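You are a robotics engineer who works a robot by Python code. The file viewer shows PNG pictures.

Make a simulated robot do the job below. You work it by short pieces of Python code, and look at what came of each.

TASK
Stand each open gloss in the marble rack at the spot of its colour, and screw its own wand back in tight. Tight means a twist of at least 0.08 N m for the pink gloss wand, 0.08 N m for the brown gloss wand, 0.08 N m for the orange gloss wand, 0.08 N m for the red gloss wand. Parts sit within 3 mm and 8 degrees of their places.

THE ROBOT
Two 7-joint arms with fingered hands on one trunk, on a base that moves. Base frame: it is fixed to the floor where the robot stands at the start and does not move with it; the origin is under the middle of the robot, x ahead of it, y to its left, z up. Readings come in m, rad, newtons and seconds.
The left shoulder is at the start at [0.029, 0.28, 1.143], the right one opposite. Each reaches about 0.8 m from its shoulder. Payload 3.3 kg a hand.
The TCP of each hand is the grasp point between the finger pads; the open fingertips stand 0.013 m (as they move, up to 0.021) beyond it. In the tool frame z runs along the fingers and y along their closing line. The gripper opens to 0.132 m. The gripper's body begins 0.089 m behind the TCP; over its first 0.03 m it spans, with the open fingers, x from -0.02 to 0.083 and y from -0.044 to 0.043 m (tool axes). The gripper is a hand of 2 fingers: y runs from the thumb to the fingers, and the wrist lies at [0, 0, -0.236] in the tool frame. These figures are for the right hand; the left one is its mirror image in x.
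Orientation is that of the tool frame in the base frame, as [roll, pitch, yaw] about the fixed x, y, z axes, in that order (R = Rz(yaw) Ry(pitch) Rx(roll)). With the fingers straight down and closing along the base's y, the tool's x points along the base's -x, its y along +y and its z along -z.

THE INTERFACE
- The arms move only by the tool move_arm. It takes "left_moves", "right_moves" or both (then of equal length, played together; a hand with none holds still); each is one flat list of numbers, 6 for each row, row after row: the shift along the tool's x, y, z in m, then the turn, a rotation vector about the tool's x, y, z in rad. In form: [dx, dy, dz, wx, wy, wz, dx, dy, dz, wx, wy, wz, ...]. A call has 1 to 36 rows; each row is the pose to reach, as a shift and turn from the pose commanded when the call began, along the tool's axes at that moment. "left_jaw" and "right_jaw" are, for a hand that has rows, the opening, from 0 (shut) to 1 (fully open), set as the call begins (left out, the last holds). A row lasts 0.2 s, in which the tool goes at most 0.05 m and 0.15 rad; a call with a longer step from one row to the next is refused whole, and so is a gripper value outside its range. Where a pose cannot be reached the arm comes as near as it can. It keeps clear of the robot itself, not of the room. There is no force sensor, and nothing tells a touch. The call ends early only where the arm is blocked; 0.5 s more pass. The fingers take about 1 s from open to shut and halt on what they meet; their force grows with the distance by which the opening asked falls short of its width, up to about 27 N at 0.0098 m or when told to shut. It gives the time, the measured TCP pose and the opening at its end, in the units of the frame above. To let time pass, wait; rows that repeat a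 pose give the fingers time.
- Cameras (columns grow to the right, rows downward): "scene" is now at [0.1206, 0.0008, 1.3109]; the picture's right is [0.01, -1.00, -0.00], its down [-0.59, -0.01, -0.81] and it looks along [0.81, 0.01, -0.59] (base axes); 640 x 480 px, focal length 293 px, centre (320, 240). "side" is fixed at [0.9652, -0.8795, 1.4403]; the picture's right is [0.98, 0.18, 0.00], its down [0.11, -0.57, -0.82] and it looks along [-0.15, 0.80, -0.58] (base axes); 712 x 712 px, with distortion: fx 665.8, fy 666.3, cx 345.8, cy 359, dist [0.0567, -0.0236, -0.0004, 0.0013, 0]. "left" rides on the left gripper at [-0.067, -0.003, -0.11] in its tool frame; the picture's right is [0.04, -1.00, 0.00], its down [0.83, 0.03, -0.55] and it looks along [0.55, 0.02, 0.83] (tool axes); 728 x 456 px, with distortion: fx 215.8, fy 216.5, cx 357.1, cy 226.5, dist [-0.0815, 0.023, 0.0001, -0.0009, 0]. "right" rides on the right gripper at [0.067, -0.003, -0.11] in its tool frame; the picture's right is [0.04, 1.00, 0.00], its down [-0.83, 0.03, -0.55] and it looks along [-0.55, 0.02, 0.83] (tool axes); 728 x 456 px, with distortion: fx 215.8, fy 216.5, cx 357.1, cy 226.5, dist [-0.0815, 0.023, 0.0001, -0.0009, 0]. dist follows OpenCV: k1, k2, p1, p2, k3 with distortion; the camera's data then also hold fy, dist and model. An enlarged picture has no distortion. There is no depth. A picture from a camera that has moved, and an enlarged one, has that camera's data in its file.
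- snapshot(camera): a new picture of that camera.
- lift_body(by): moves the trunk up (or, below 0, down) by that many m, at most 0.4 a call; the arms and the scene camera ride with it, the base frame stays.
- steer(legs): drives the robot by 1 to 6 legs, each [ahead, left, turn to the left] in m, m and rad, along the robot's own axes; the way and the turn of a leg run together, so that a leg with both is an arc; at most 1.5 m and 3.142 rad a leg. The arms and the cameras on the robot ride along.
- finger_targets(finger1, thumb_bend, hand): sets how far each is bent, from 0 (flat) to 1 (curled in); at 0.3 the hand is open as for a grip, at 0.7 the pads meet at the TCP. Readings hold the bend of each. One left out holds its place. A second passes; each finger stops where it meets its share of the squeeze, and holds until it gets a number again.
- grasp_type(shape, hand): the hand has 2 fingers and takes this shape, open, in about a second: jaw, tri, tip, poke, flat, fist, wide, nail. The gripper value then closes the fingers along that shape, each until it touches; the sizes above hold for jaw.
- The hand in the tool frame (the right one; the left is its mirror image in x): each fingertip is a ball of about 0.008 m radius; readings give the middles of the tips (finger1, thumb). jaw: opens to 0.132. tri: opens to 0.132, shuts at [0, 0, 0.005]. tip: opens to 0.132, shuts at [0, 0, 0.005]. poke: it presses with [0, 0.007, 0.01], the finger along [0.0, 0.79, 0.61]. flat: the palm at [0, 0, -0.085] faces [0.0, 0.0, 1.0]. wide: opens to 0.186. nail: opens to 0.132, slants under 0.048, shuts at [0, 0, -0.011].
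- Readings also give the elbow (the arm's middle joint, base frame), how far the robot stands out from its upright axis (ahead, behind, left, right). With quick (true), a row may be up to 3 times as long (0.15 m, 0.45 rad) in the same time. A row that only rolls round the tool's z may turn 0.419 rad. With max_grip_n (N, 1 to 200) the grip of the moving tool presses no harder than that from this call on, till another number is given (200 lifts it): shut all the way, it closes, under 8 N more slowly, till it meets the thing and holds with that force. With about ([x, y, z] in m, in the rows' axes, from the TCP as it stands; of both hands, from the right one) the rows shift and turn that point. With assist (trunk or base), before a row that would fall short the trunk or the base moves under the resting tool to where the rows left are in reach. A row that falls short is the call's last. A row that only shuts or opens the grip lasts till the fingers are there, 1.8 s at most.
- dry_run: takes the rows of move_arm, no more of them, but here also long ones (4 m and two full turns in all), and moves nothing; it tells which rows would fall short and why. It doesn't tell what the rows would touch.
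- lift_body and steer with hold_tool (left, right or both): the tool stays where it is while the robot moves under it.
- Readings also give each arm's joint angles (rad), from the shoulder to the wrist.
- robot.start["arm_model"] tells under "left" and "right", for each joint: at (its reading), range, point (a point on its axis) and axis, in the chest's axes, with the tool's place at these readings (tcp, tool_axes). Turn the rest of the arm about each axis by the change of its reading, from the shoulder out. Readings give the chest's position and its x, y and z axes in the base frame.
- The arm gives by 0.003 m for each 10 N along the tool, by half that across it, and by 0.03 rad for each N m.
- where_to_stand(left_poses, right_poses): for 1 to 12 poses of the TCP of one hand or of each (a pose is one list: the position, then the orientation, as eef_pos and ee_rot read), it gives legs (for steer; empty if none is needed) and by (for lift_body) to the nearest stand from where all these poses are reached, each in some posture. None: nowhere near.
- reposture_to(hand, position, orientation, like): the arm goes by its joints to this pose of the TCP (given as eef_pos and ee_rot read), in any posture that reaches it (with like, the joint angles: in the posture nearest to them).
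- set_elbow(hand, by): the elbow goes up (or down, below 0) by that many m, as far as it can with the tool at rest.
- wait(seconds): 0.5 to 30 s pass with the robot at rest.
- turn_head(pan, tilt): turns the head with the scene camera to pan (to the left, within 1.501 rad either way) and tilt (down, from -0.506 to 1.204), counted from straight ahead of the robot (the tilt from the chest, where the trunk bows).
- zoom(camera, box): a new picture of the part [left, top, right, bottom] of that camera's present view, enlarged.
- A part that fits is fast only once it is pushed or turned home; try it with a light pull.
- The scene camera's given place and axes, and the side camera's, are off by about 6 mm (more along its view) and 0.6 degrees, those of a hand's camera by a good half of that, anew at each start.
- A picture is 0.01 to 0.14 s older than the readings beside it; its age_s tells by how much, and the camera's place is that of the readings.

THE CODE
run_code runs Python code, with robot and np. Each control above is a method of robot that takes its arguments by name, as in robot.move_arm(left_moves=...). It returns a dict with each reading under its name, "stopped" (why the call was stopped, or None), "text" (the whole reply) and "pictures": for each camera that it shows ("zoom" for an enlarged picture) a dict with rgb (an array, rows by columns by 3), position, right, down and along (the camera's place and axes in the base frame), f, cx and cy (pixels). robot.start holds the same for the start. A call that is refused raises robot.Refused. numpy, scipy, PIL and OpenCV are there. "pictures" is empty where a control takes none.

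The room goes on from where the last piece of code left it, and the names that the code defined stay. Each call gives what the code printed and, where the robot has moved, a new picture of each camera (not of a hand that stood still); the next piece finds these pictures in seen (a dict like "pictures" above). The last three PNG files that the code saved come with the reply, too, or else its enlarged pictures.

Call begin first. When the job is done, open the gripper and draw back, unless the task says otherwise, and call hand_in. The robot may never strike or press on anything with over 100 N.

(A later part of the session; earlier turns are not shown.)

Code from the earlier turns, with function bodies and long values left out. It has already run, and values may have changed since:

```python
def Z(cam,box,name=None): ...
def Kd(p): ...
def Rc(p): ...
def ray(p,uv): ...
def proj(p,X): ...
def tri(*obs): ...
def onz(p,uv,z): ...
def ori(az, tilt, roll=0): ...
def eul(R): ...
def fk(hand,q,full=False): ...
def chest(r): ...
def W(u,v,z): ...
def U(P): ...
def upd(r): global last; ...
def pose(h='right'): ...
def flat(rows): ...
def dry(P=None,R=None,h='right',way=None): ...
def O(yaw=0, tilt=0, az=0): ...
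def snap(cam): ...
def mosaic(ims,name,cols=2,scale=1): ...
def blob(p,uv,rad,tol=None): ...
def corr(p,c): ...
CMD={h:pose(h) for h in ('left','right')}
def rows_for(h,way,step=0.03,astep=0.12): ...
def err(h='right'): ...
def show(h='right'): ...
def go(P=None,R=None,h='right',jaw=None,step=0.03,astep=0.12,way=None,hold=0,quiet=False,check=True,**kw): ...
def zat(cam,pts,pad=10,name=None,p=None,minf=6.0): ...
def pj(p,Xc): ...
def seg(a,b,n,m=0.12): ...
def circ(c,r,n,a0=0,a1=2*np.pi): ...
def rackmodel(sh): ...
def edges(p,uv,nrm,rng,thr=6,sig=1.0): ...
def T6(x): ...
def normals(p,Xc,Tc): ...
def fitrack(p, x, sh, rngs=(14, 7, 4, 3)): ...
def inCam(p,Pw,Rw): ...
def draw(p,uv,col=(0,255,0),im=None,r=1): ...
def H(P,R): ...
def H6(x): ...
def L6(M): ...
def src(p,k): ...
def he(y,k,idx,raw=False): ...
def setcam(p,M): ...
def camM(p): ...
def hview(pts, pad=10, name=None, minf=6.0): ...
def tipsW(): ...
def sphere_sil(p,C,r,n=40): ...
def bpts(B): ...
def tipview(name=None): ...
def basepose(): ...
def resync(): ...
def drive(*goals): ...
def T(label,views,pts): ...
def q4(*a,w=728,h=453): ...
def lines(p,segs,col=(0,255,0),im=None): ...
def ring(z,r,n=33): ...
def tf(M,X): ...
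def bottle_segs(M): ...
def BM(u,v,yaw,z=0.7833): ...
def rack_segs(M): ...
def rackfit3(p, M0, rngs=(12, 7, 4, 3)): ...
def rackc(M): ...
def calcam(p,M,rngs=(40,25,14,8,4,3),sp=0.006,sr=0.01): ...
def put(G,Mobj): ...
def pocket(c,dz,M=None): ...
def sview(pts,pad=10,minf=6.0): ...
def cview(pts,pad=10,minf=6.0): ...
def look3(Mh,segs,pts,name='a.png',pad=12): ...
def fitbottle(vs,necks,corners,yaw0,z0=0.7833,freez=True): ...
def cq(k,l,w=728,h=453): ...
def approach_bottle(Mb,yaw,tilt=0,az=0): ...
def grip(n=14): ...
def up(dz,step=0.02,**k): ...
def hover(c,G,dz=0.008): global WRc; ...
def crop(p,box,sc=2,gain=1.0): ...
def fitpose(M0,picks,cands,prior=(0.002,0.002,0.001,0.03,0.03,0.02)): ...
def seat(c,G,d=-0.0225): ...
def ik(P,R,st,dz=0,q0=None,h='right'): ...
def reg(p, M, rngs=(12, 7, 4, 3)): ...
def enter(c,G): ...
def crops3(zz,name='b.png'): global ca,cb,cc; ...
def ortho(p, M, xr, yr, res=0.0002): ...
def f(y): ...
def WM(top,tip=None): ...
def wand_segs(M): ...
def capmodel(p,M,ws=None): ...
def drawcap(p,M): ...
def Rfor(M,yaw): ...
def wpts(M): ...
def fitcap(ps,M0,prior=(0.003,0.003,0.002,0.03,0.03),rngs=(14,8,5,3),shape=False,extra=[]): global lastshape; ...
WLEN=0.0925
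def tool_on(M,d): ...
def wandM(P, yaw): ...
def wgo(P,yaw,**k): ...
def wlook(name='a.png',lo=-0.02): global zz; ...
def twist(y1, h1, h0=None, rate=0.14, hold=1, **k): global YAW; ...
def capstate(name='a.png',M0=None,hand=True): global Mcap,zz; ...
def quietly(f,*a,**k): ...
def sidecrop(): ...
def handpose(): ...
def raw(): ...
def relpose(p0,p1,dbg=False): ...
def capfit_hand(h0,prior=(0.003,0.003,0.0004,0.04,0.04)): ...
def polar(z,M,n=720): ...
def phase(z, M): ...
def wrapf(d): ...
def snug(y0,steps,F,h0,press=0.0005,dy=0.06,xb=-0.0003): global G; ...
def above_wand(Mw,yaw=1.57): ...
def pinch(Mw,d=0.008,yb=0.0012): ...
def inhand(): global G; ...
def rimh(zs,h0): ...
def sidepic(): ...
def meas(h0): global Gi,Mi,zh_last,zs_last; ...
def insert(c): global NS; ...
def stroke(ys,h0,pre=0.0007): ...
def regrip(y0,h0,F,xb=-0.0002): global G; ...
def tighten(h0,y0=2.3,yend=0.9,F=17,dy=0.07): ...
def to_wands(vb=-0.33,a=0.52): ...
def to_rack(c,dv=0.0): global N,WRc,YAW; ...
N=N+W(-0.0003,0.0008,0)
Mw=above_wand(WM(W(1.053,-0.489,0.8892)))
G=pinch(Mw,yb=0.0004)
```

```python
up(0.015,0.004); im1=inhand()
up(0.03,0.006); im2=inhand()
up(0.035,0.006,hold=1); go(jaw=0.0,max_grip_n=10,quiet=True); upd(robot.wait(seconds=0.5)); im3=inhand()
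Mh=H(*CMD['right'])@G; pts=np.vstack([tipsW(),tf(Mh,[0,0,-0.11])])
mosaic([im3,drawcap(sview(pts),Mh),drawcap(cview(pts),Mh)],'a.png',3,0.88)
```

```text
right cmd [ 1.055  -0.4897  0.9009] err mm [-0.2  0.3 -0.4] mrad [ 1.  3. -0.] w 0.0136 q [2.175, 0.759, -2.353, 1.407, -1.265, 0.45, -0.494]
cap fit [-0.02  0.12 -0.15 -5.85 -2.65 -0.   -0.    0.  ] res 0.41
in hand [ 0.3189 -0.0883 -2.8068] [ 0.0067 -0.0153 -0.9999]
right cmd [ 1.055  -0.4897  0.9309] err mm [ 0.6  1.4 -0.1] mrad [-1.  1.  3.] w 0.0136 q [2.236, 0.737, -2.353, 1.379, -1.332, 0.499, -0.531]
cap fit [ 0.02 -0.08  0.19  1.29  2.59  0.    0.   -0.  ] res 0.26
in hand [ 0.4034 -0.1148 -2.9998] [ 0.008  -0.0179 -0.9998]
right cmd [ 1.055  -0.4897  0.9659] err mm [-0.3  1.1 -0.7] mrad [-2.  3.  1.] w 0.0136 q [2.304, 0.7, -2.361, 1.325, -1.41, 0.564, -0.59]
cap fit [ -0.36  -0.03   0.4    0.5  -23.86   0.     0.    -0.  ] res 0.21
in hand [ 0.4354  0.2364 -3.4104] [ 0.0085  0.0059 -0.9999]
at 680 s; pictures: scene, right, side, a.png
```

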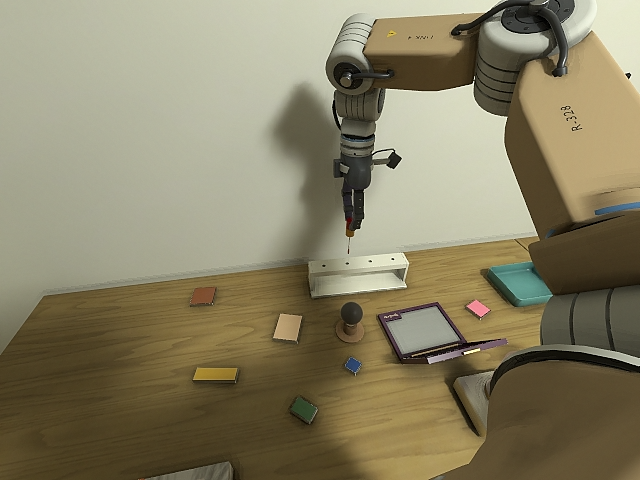

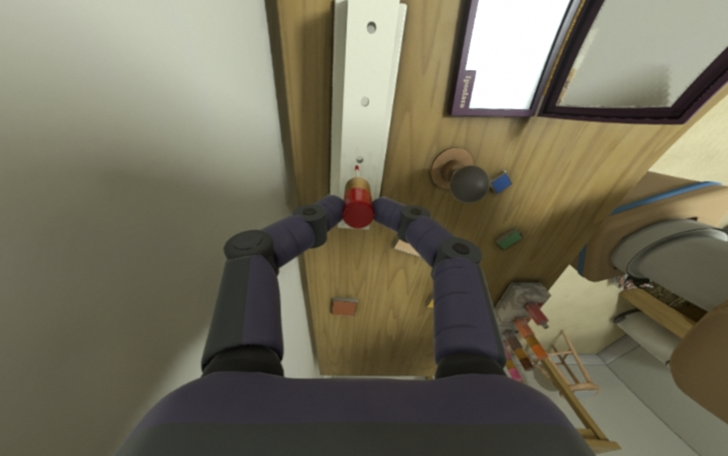

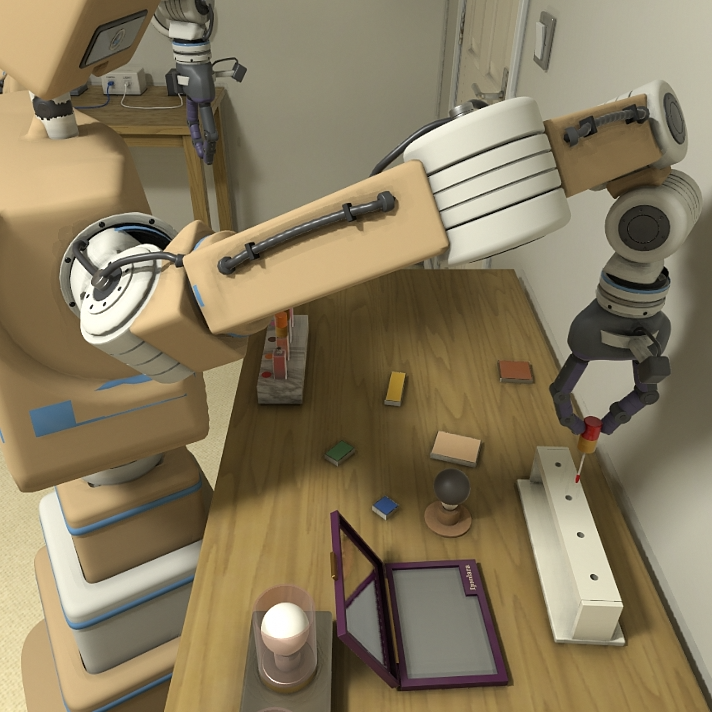

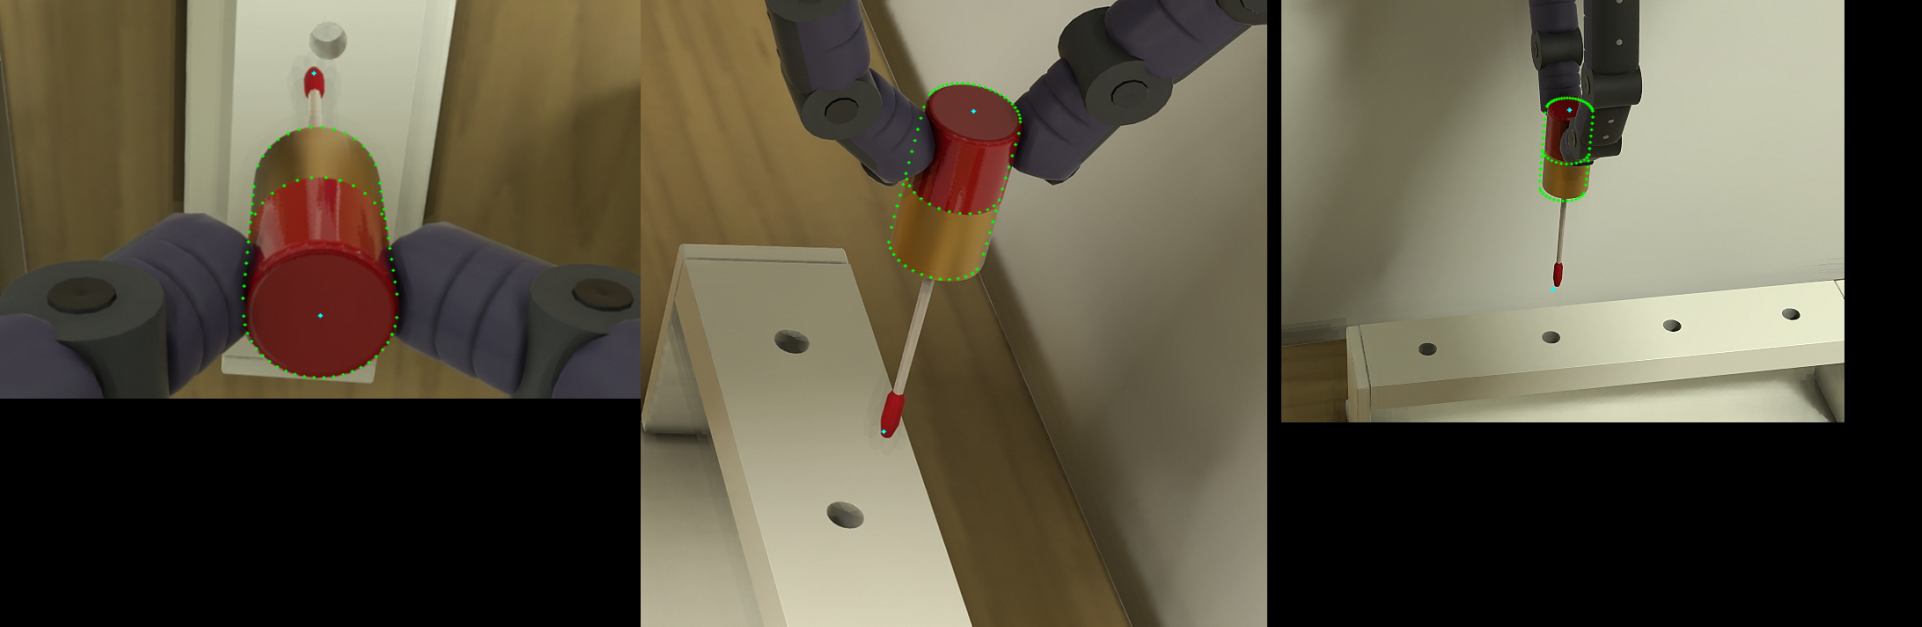

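```python
go(W(1.02,-0.475,0.985),O(1.57),step=0.015)
to_rack('red',0.0)
```

```text
right cmd [ 1.02  -0.475  0.985] err mm [-0.6 -0.1 -0.1] mrad [-2.  1.  1.] w 0.014 q [2.429, 0.709, -2.382, 1.546, -1.379, 0.588, -0.407]
right cmd [ 0.96  -0.44   0.995] err mm [-0.9  1.8 -1. ] mrad [-3. -0. -1.] w 0.014 q [2.505, 0.696, -2.295, 1.834, -1.33, 0.595, -0.089]
right cmd [ 0.895 -0.37   1.01 ] err mm [-0.7  0.7 -0.9] mrad [-3.  2.  1.] w 0.014 q [2.491, 0.543, -2.107, 1.965, -1.265, 0.66, 0.267]
base [ 0.3137 -0.1014] 0.0002361022057812967
right cmd [ 0.6722 -0.3515  1.01  ] err mm [ 0.   0.4 -0.8] mrad [-1.  2. -0.] w 0.0139 q [2.491, 0.545, -2.107, 1.963, -1.265, 0.66, 0.265]
base [ 0.316  -0.0585] -0.0009802272361735809
right cmd [ 0.6736 -0.3099  1.01  ] err mm [-0.5 -0.3 -1.7] mrad [-1.  2. -1.] w 0.0139 q [2.491, 0.545, -2.107, 1.963, -1.265, 0.66, 0.265]
cap fit [ 0.19  0.15 -0.04 -0.35  2.75  0.   -0.   -0.  ] res 0.34
in hand [ 0.2888  0.043  -3.3728] [ 0.0081  0.0032 -1.    ]
right cmd [ 0.6879 -0.2031  0.9965] err mm [-1.4  0.1 -0.2] mrad [ 1.  7. -0.] w 0.014 q [2.327, 0.248, -1.939, 1.768, -1.262, 0.651, 0.892]
rack fit [ 2.38 -0.45  0.31 -1.93] res 0.21 113
right cmd [ 0.6899 -0.2034  0.9968] err mm [-1.1  0.5 -0.9] mrad [-4.  0.  3.] w 0.0141 q [2.421, 0.204, -2.08, 1.791, -1.096, 0.7, -0.028]
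right cmd [ 0.6899 -0.2034  0.9668] err mm [ 0.3 -1.4 -1. ] mrad [-2.  1. -0.] w 0.0141 q [2.349, 0.213, -2.089, 1.827, -1.07, 0.611, 0.007]
at 697 s; pictures: scene, right, left, side, a.png
```

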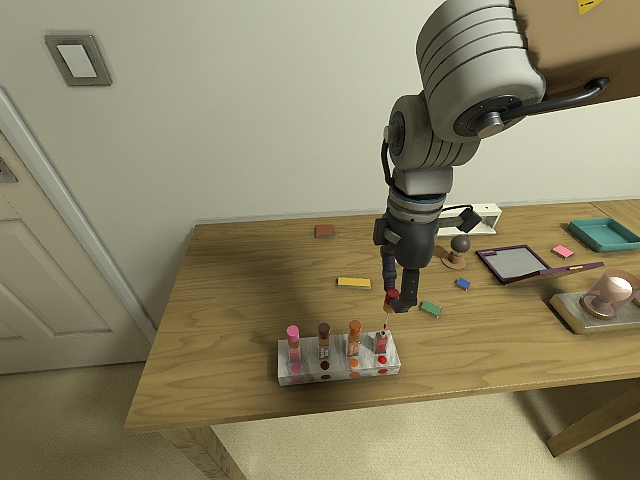

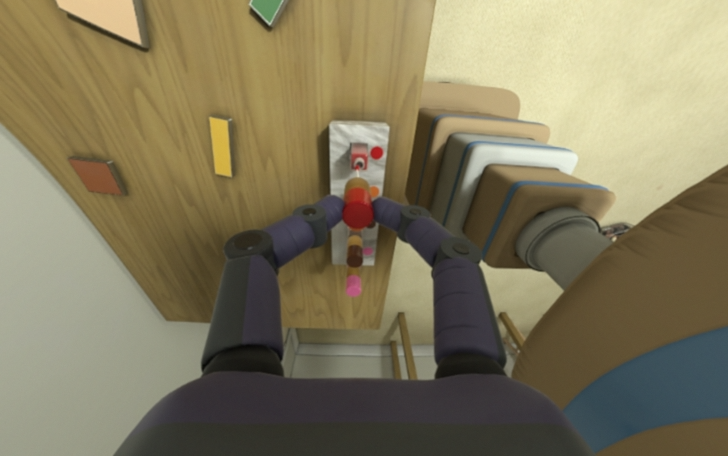

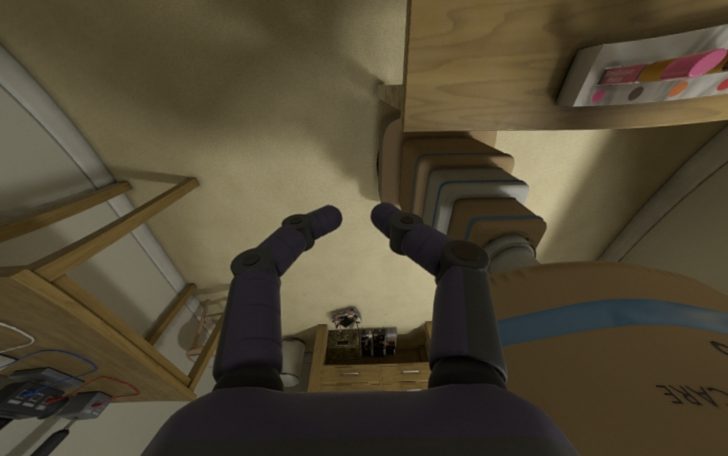

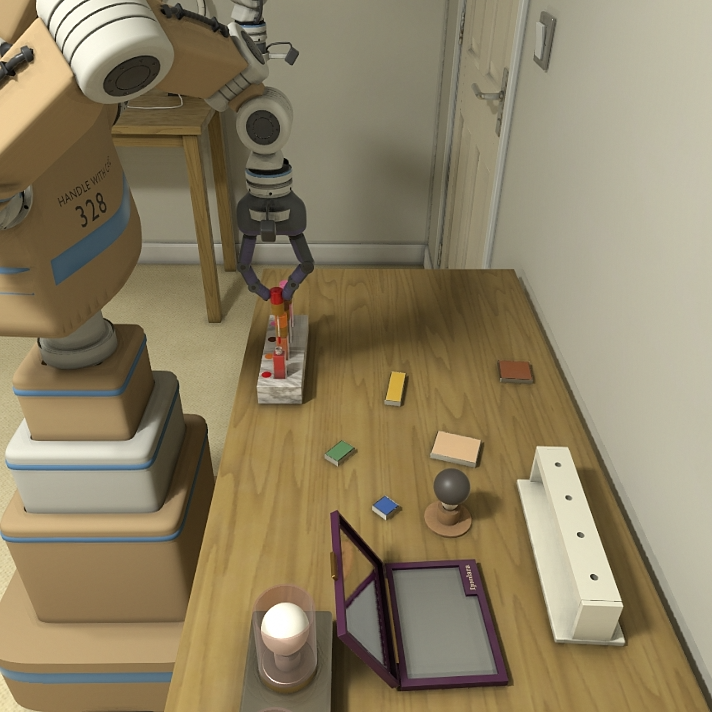

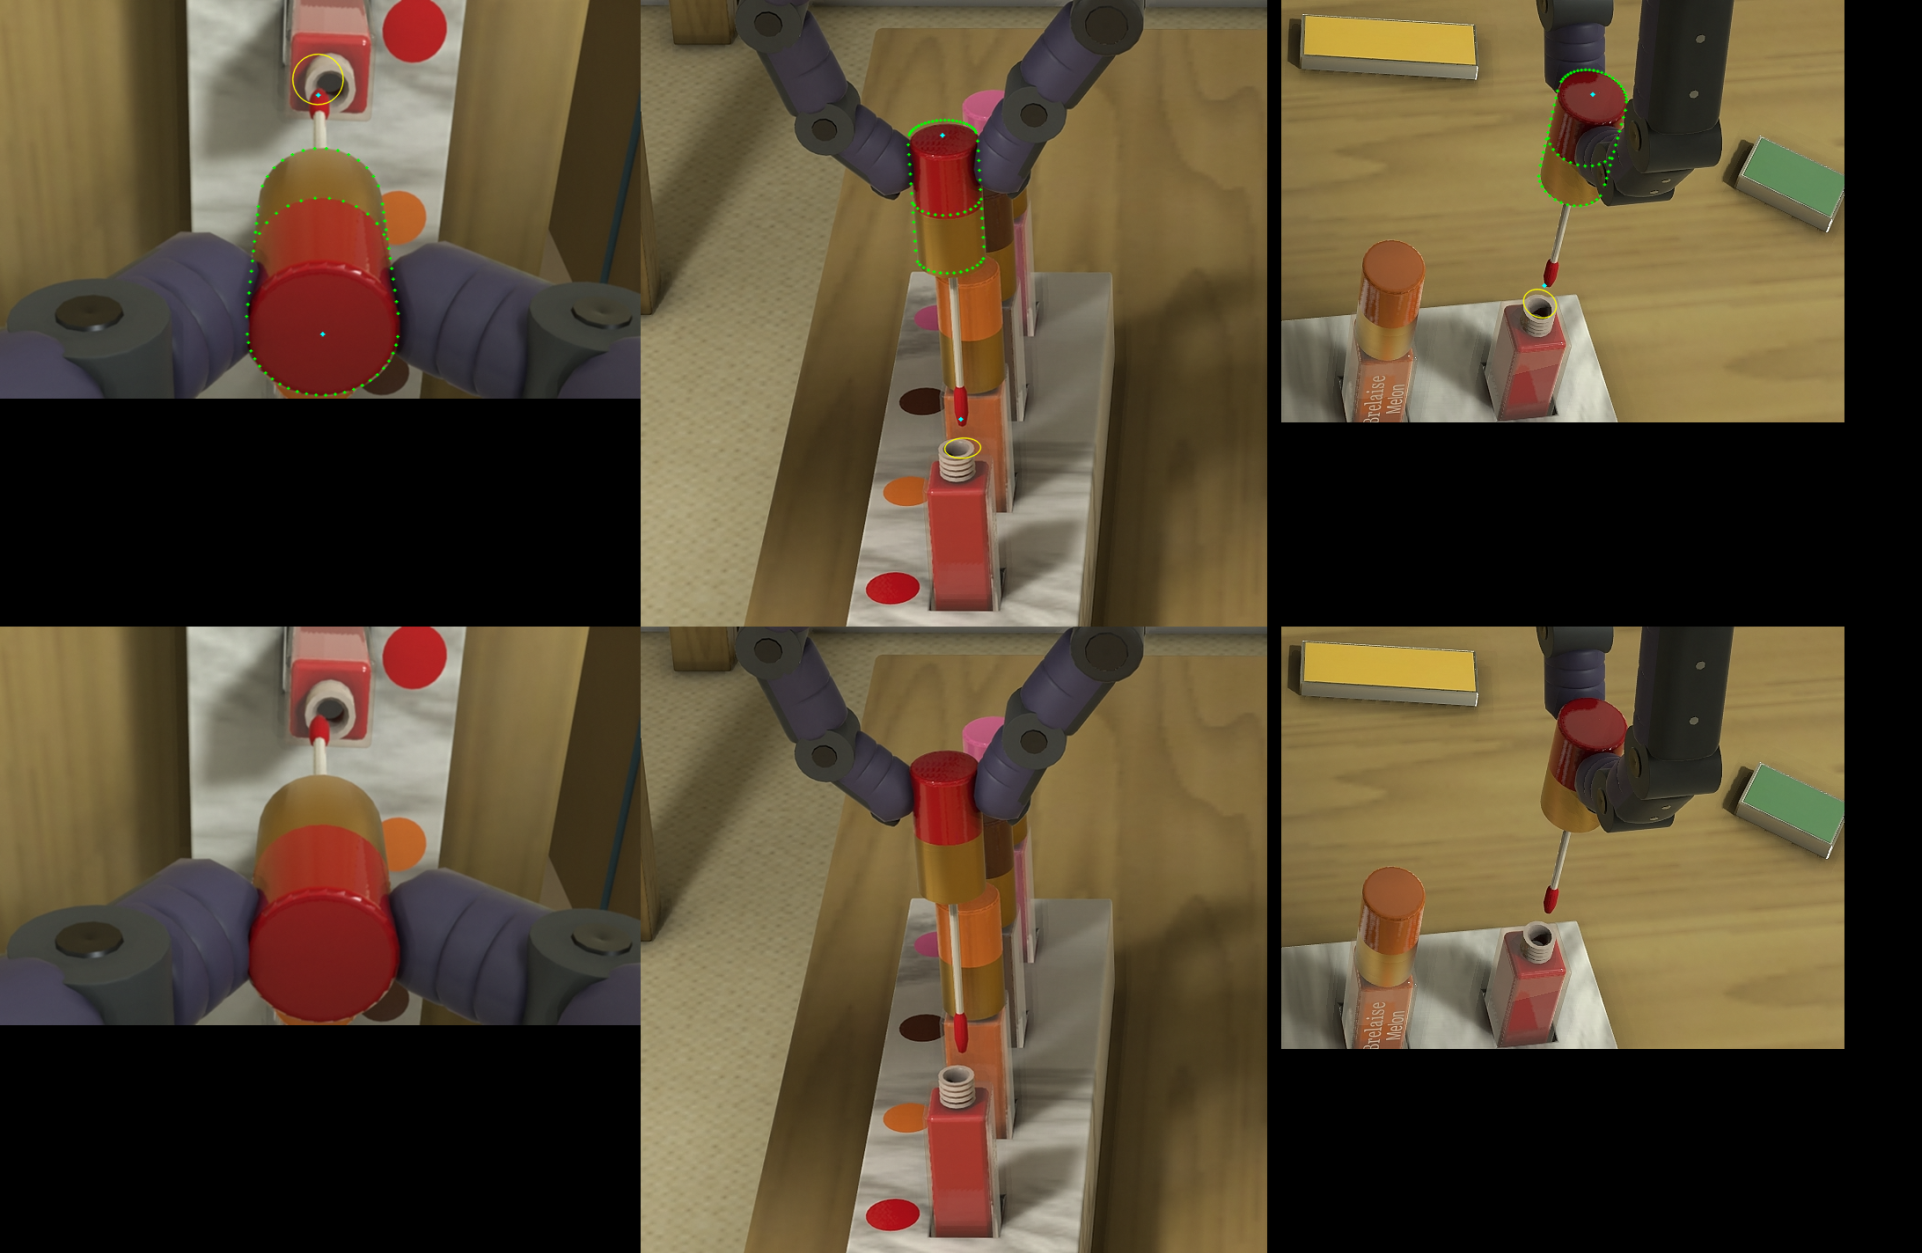

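```python
N=N+W(-0.0020,0.0012,0)
wgo(N+[0,0,WLEN+0.003],1.57,step=0.004,hold=1); upd(robot.wait(seconds=0.5)); wlook()
```

```text
right cmd [ 0.6879 -0.2022  0.9598] err mm [-0.4  0.8 -0.9] mrad [-2. -1.  2.] w 0.0141 q [2.335, 0.211, -2.086, 1.843, -1.065, 0.588, 0.023]
at 699 s; pictures: scene, right, side, a.png
```

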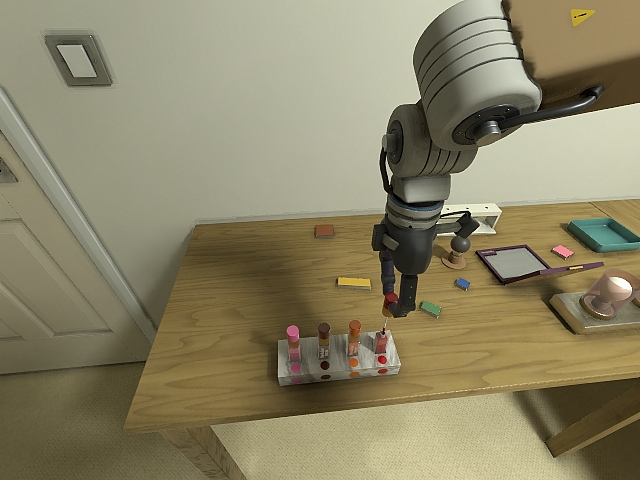

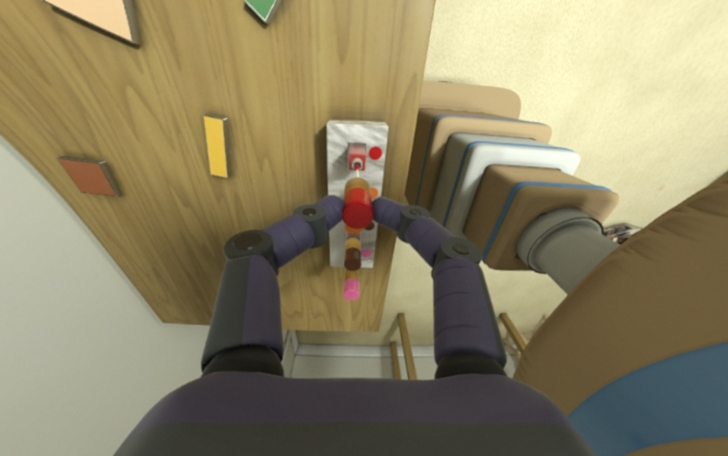

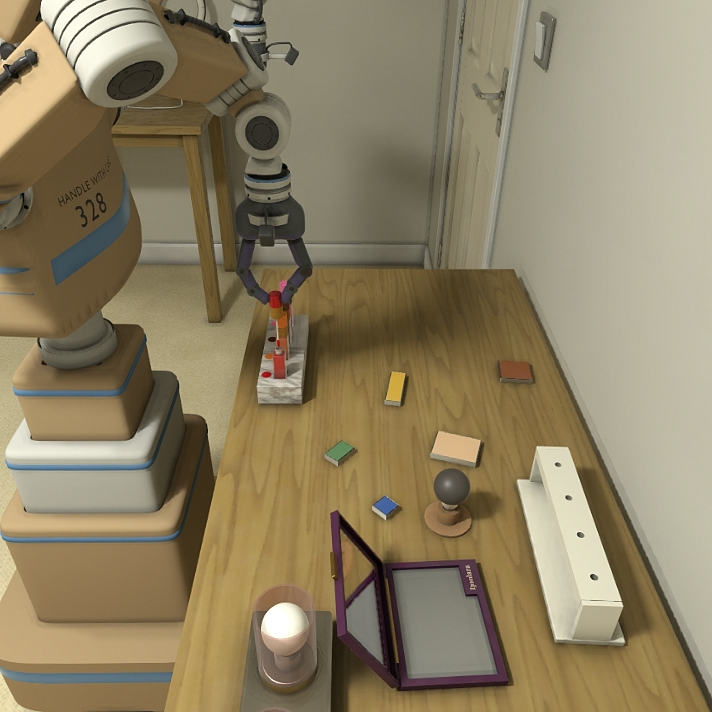

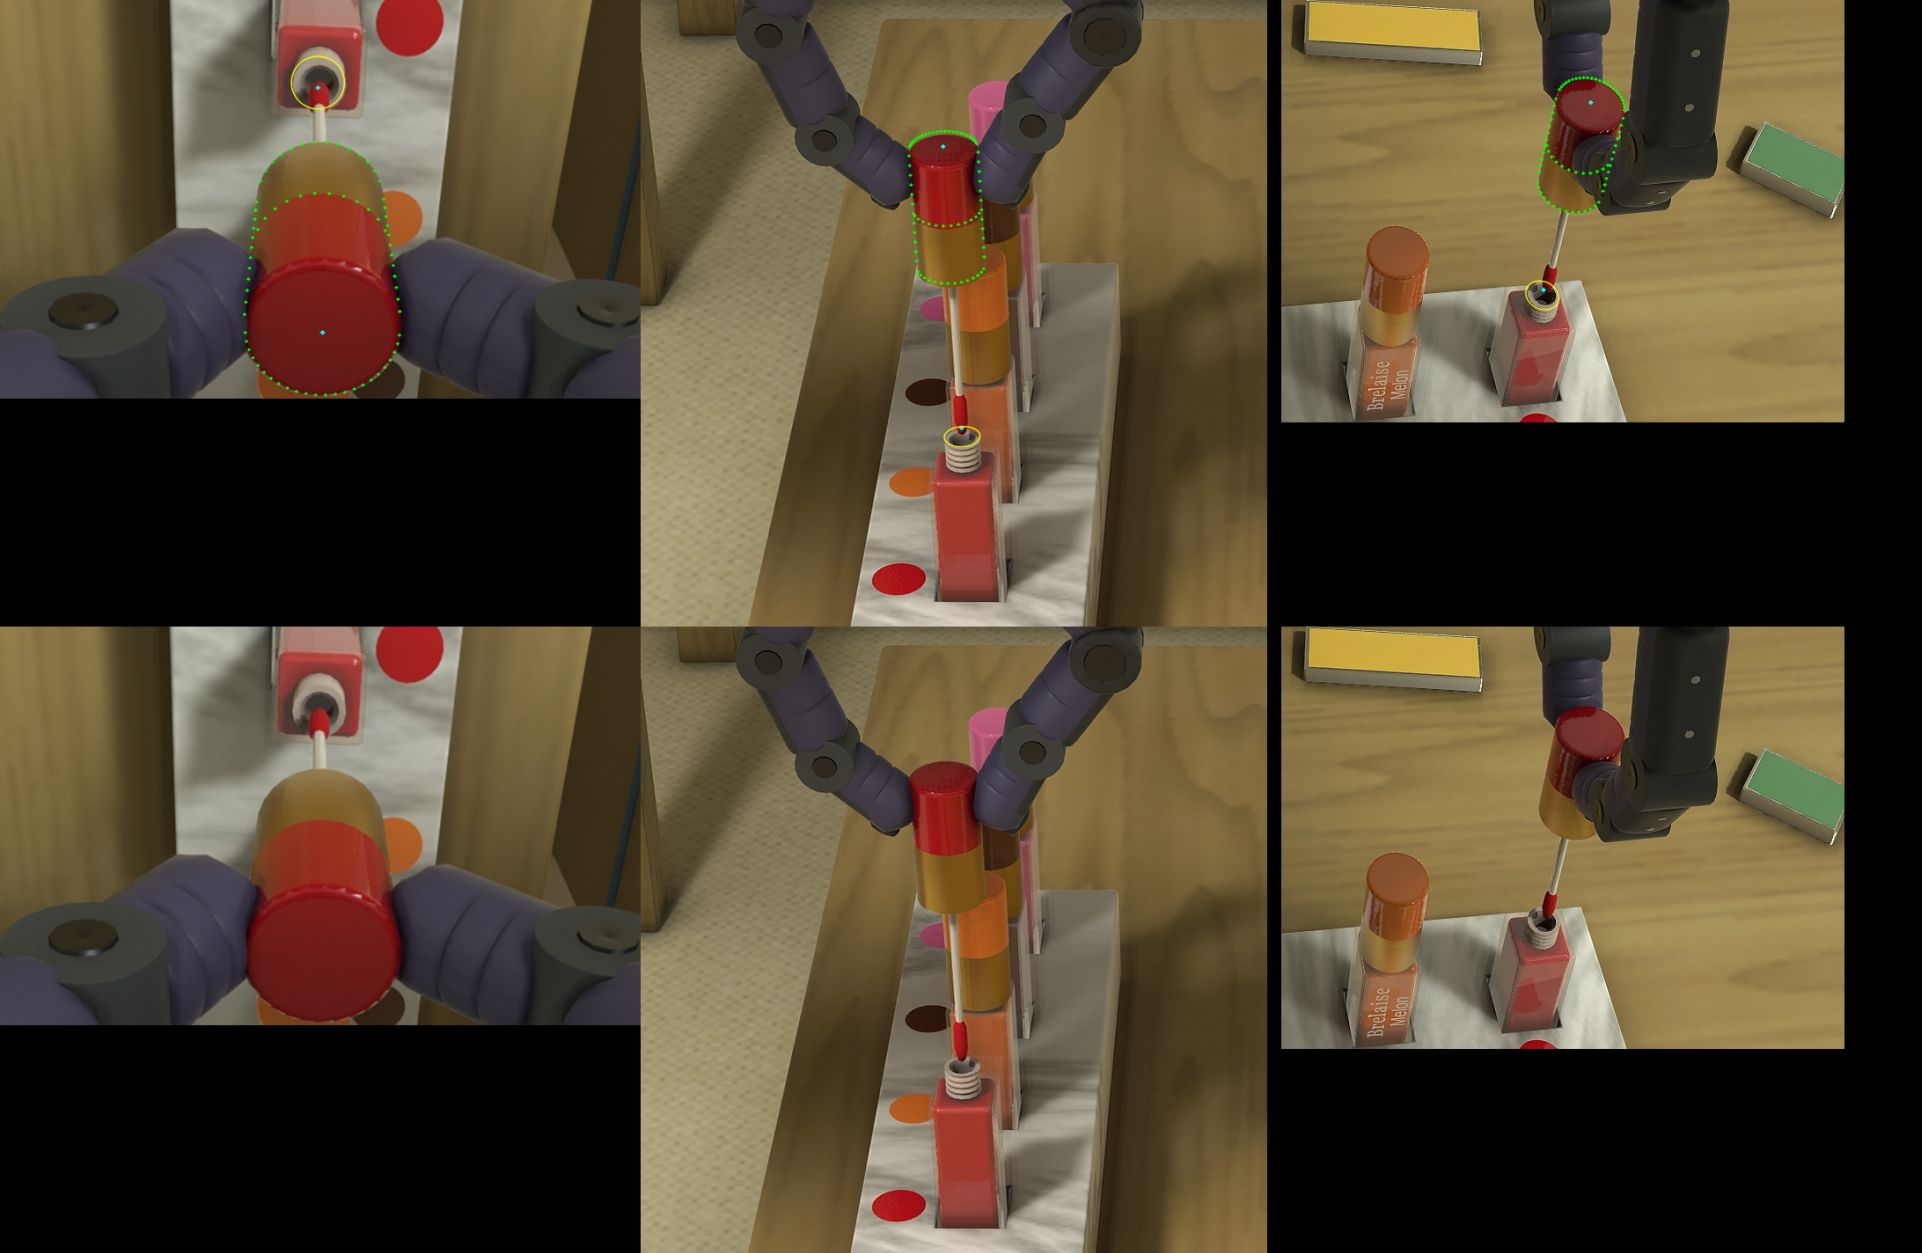

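```python
N=N+W(0.0001,0.0006,0)
hc=insert('red')
```

```text
right cmd [ 0.688  -0.2016  0.9588] err mm [-0.3 -1.7 -0.9] mrad [ 0.  1. -0.] w 0.0141 q [2.332, 0.211, -2.086, 1.843, -1.063, 0.585, 0.024]
right cmd [ 0.688  -0.2016  0.9528] err mm [-0.2  0.3 -1.5] mrad [ 0.  1. -0.] w 0.0141 q [2.316, 0.209, -2.087, 1.847, -1.058, 0.567, 0.031]
cap fit [ 0.03  0.04 -0.01 -0.99  0.04  0.   -0.   -0.  ] res 0.3
right cmd [ 0.688  -0.2016  0.9388] err mm [-1.  -0.4 -1.9] mrad [-2.  1.  2.] w 0.0141 q [2.283, 0.208, -2.096, 1.857, -1.047, 0.527, 0.04]
cap fit [ 0.09  0.04 -0.01 -1.17  1.57  0.   -0.   -0.  ] res 0.36
right cmd [ 0.688  -0.2016  0.9103] err mm [-1.2  0.3 -2.2] mrad [0. 1. 2.] w 0.0141 q [2.217, 0.202, -2.114, 1.869, -1.025, 0.45, 0.056]
yaw 4.40 cmd 42.0 | side u -1.0 h 43.21 | hand [ 0.3 -0.1 -3.7] [ 5. -0.] | errz -1.5 w 0.0141
yaw 4.40 cmd 39.0 | side u -0.6 h 40.35 | hand [ 0.4 -0.1 -3.6] [6. 0.] | errz -0.8 w 0.0141
yaw 4.40 cmd 37.2 | side u -0.7 h 36.41 | hand [ 0.3 -0.1 -3.5] [ 6. -1.] | errz -2.0 w 0.0141
yaw 4.40 cmd 35.8 | side u -0.5 h 35.54 | hand [ 0.3 -0.2 -3.5] [ 6. -6.] | errz -0.7 w 0.0141
yaw 4.40 cmd 34.5 | side u -0.5 h 35.44 | hand [ 0.4 -0.1 -4. ] [ 9. -6.] | errz 0.2 w 0.0141
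at 712 s; pictures: scene, right, side, b.png, a.png
```

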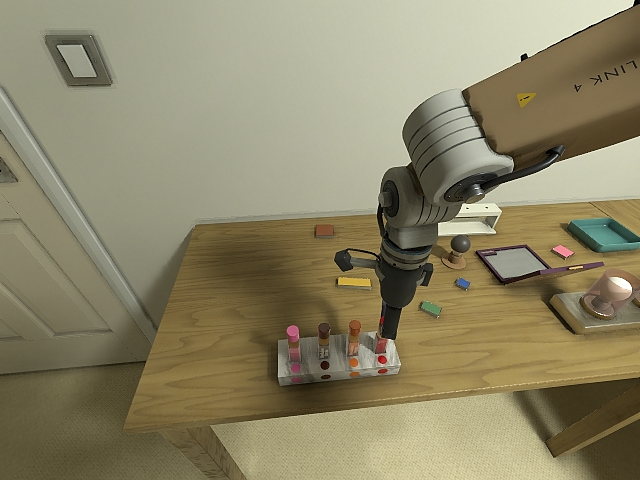

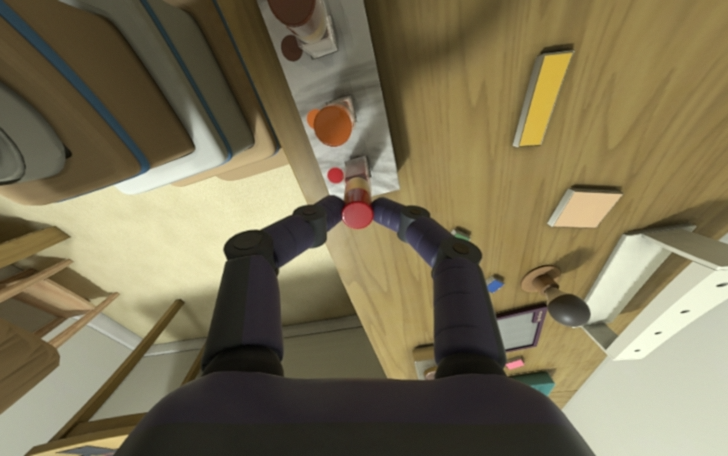

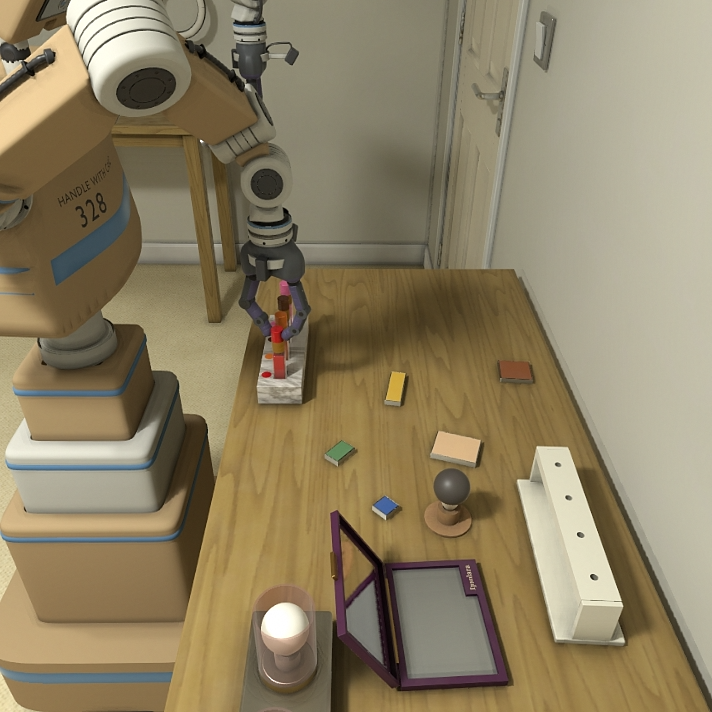

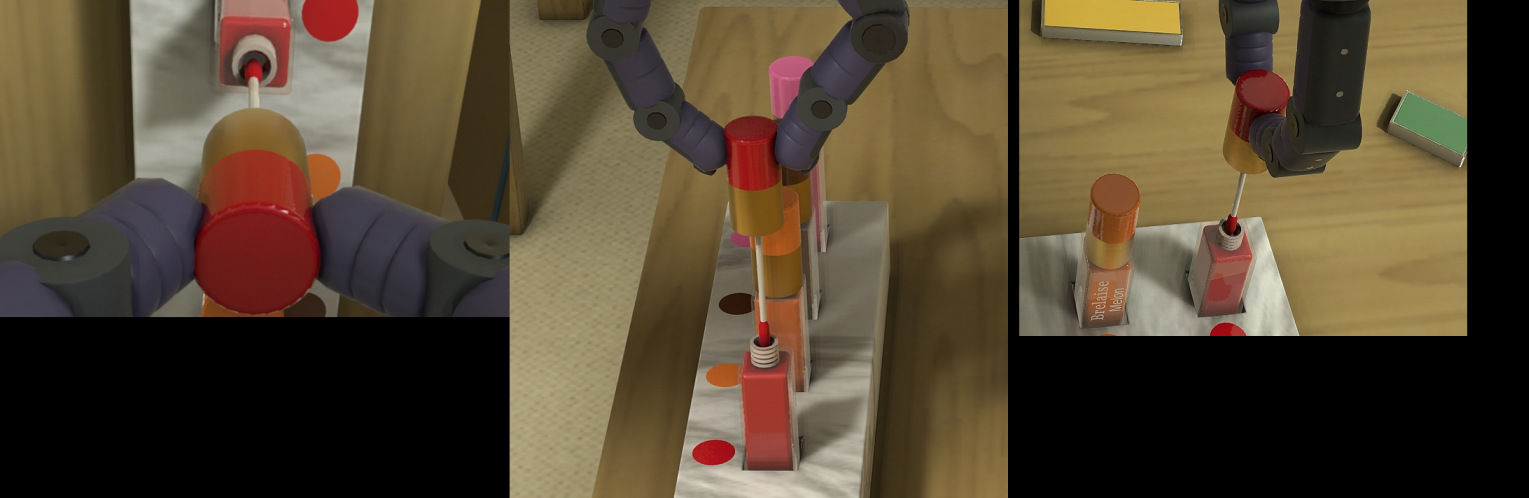

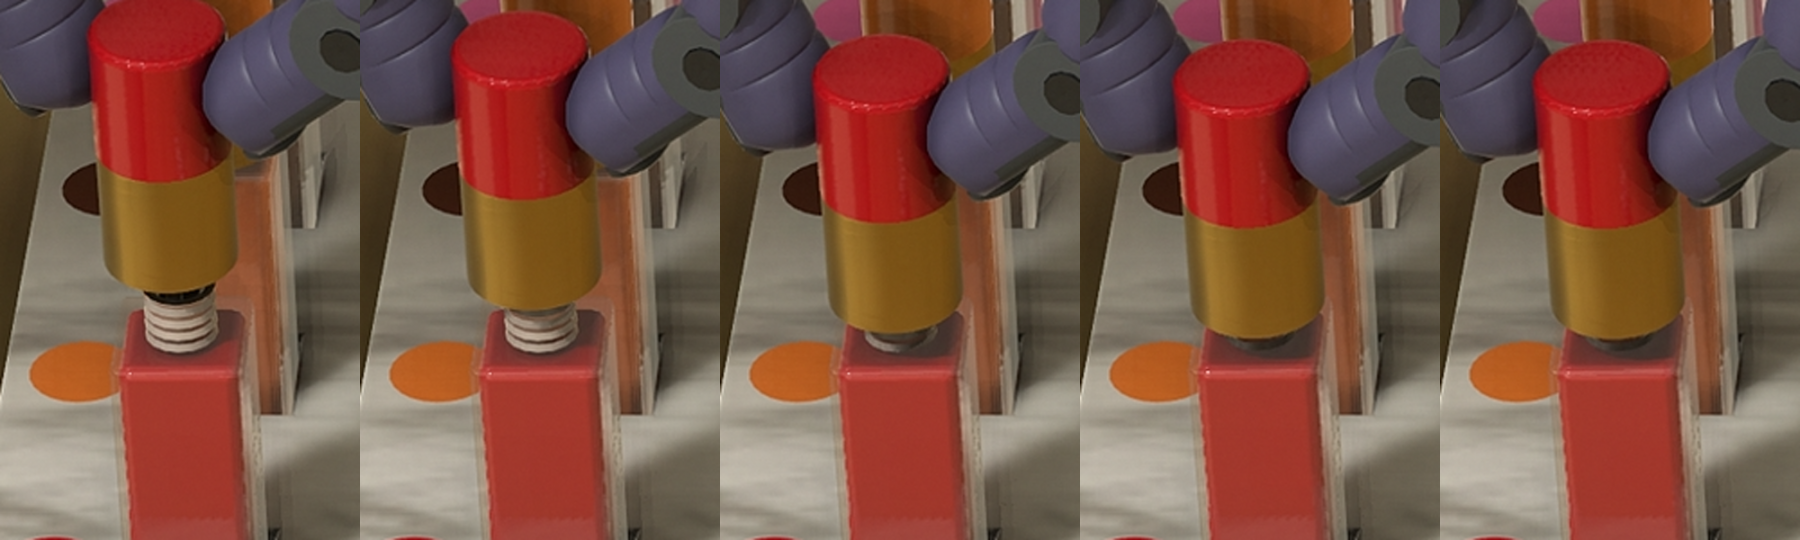

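```python
N=N+W(0.0003,0,0)
hp=stroke((3.7,2.7,1.7,0.8,-0.2,-1.25),0.0354)
```

```text
yaw 3.70 cmd 34.4 | side u 0.2 h 35.18 | hand [ 0.3 -0.1 -4.1] [13. -5.] | errz -0.8 w 0.0141
yaw 2.70 cmd 33.9 | side u 0.2 h 34.83 | hand [ 0.2  0.  -3.7] [ 5. -0.] | errz -0.8 w 0.0141
yaw 1.70 cmd 33.4 | side u 0.0 h 34.43 | hand [ 0.3 -0.  -3.8] [ 1. 10.] | errz -0.1 w 0.0141
yaw 0.80 cmd 33.0 | side u 0.6 h 33.88 | hand [ 0.4 -0.  -3.6] [11.  5.] | errz -1.4 w 0.0141
yaw -0.20 cmd 32.5 | side u 0.4 h 33.33 | hand [ 0.3 -0.1 -3.9] [14.  6.] | errz -0.8 w 0.0141
yaw -1.25 cmd 32.0 | side u 0.4 h 32.83 | hand [ 0.3 -0.1 -3.9] [17.  6.] | errz -0.6 w 0.0141
at 723 s; pictures: scene, right, side, a.png
```

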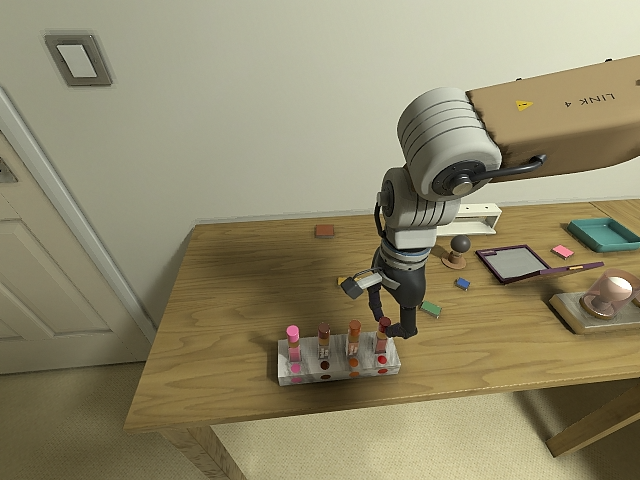

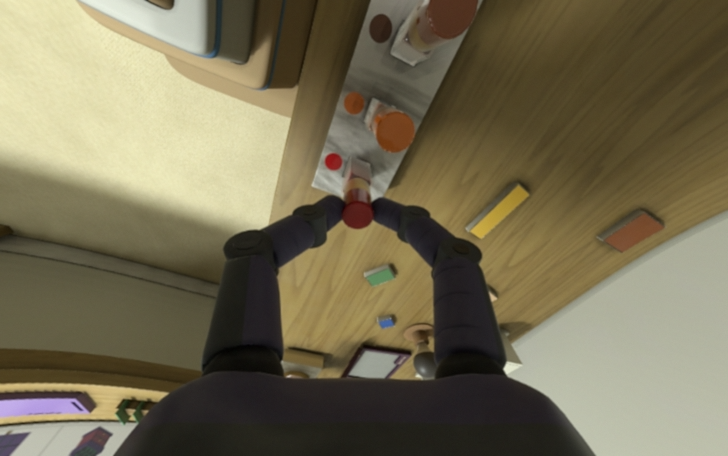

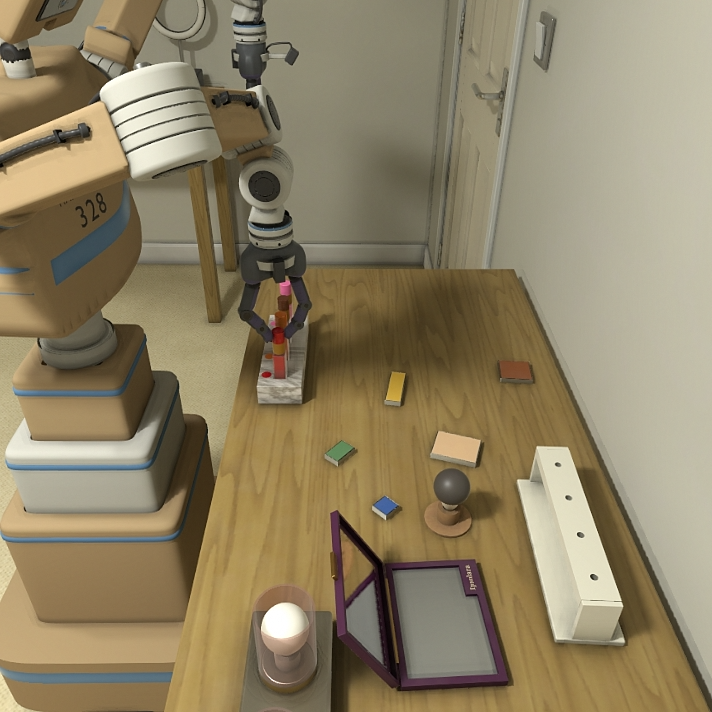

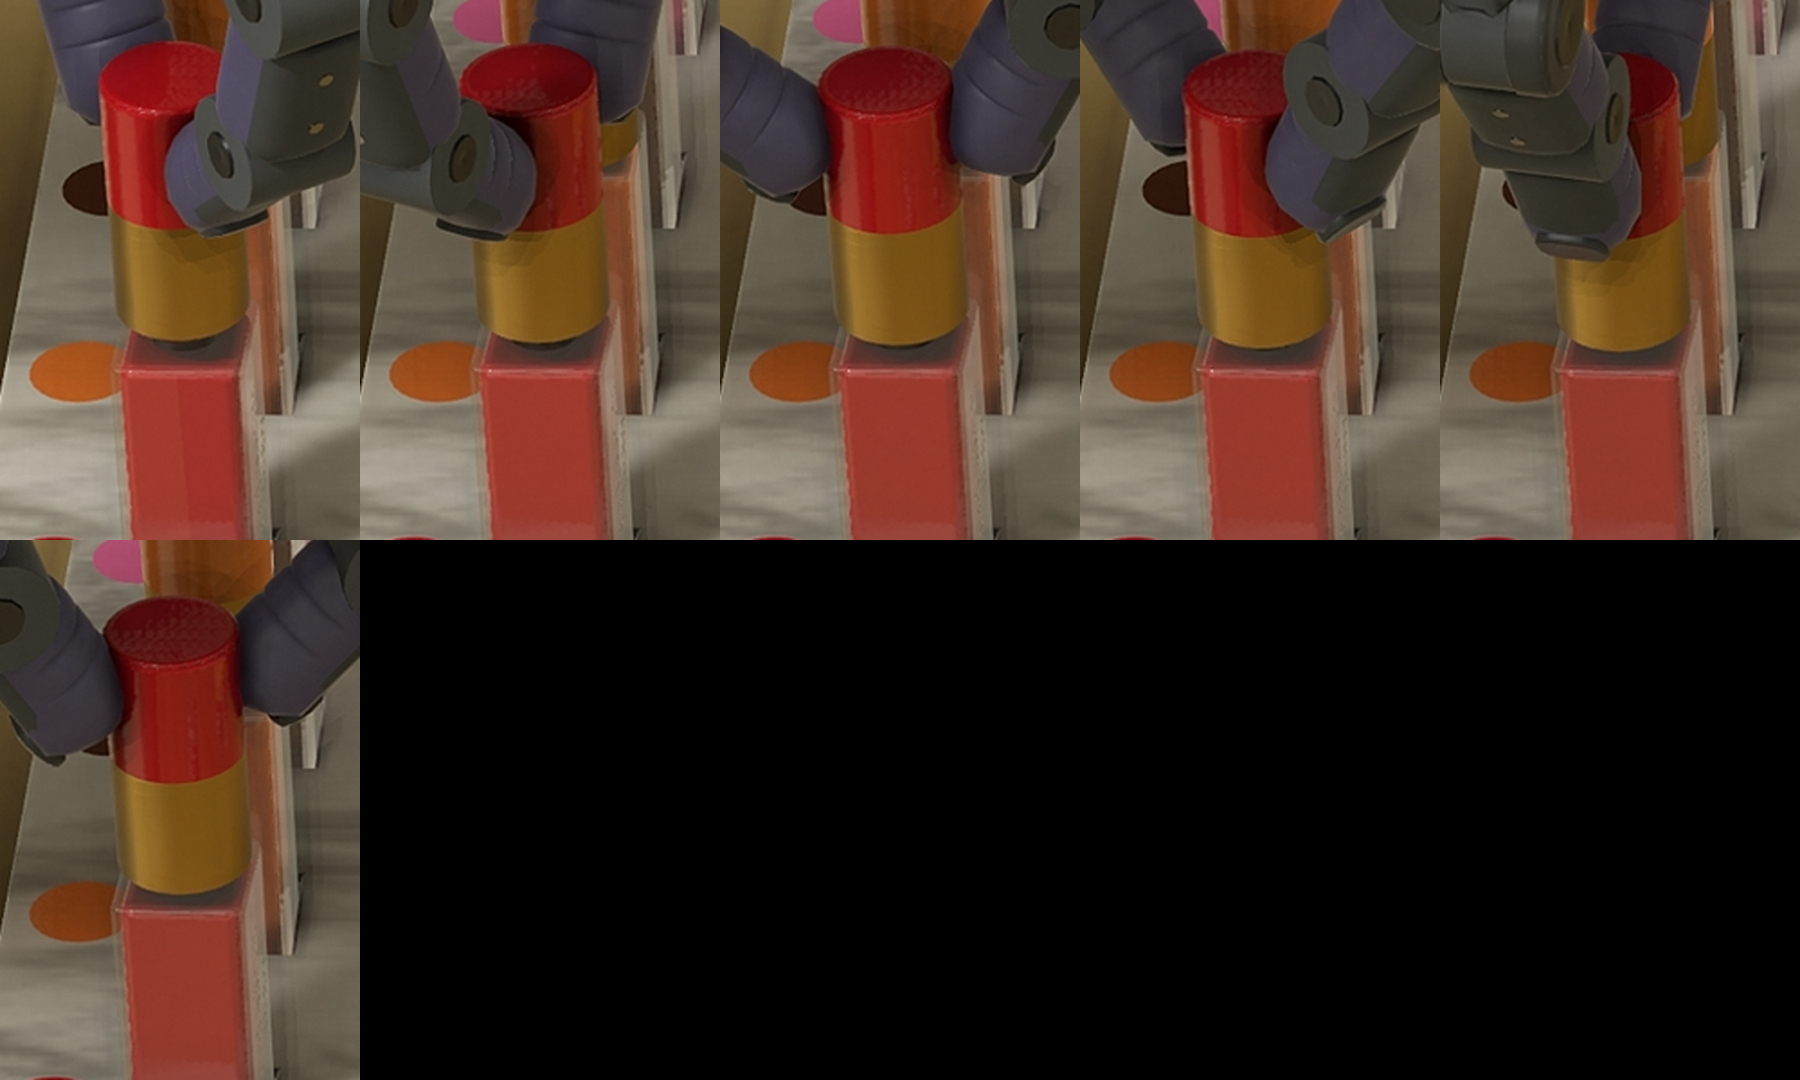

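```python
regrip(4.45,0.0328,10); hp=stroke((3.7,2.9,2.3,1.8,1.45),0.0328,pre=0.0004)
```

```text
open: cap in hand [-0.57  0.98 -3.6 ]
yaw 4.45 cmd 32.8 | side u -0.1 h 32.72 | hand [-0.6  0.3 -3.9] [  4. -11.] | errz -0.9 w 0.0128
yaw 3.70 cmd 32.0 | side u -0.6 h 32.56 | hand [-0.5  0.2 -4.3] [ -3. -16.] | errz -0.7 w 0.0128
yaw 2.90 cmd 31.7 | side u -0.4 h 32.44 | hand [-0.7  0.3 -3.8] [-12.  -6.] | errz -1.0 w 0.0127
yaw 2.30 cmd 31.4 | side u -0.1 h 32.53 | hand [-0.8  0.4 -4. ] [-18.  -5.] | errz -1.2 w 0.0128
yaw 1.80 cmd 31.1 | side u 0.6 h 32.63 | hand [-0.7  0.3 -4. ] [-15.  -6.] | errz -0.3 w 0.0127
yaw 1.45 cmd 31.0 | side u 0.4 h 32.31 | hand [-0.8  0.4 -4.1] [-18.   1.] | errz -0.5 w 0.0128
at 747 s; pictures: scene, right, side, a.png
```

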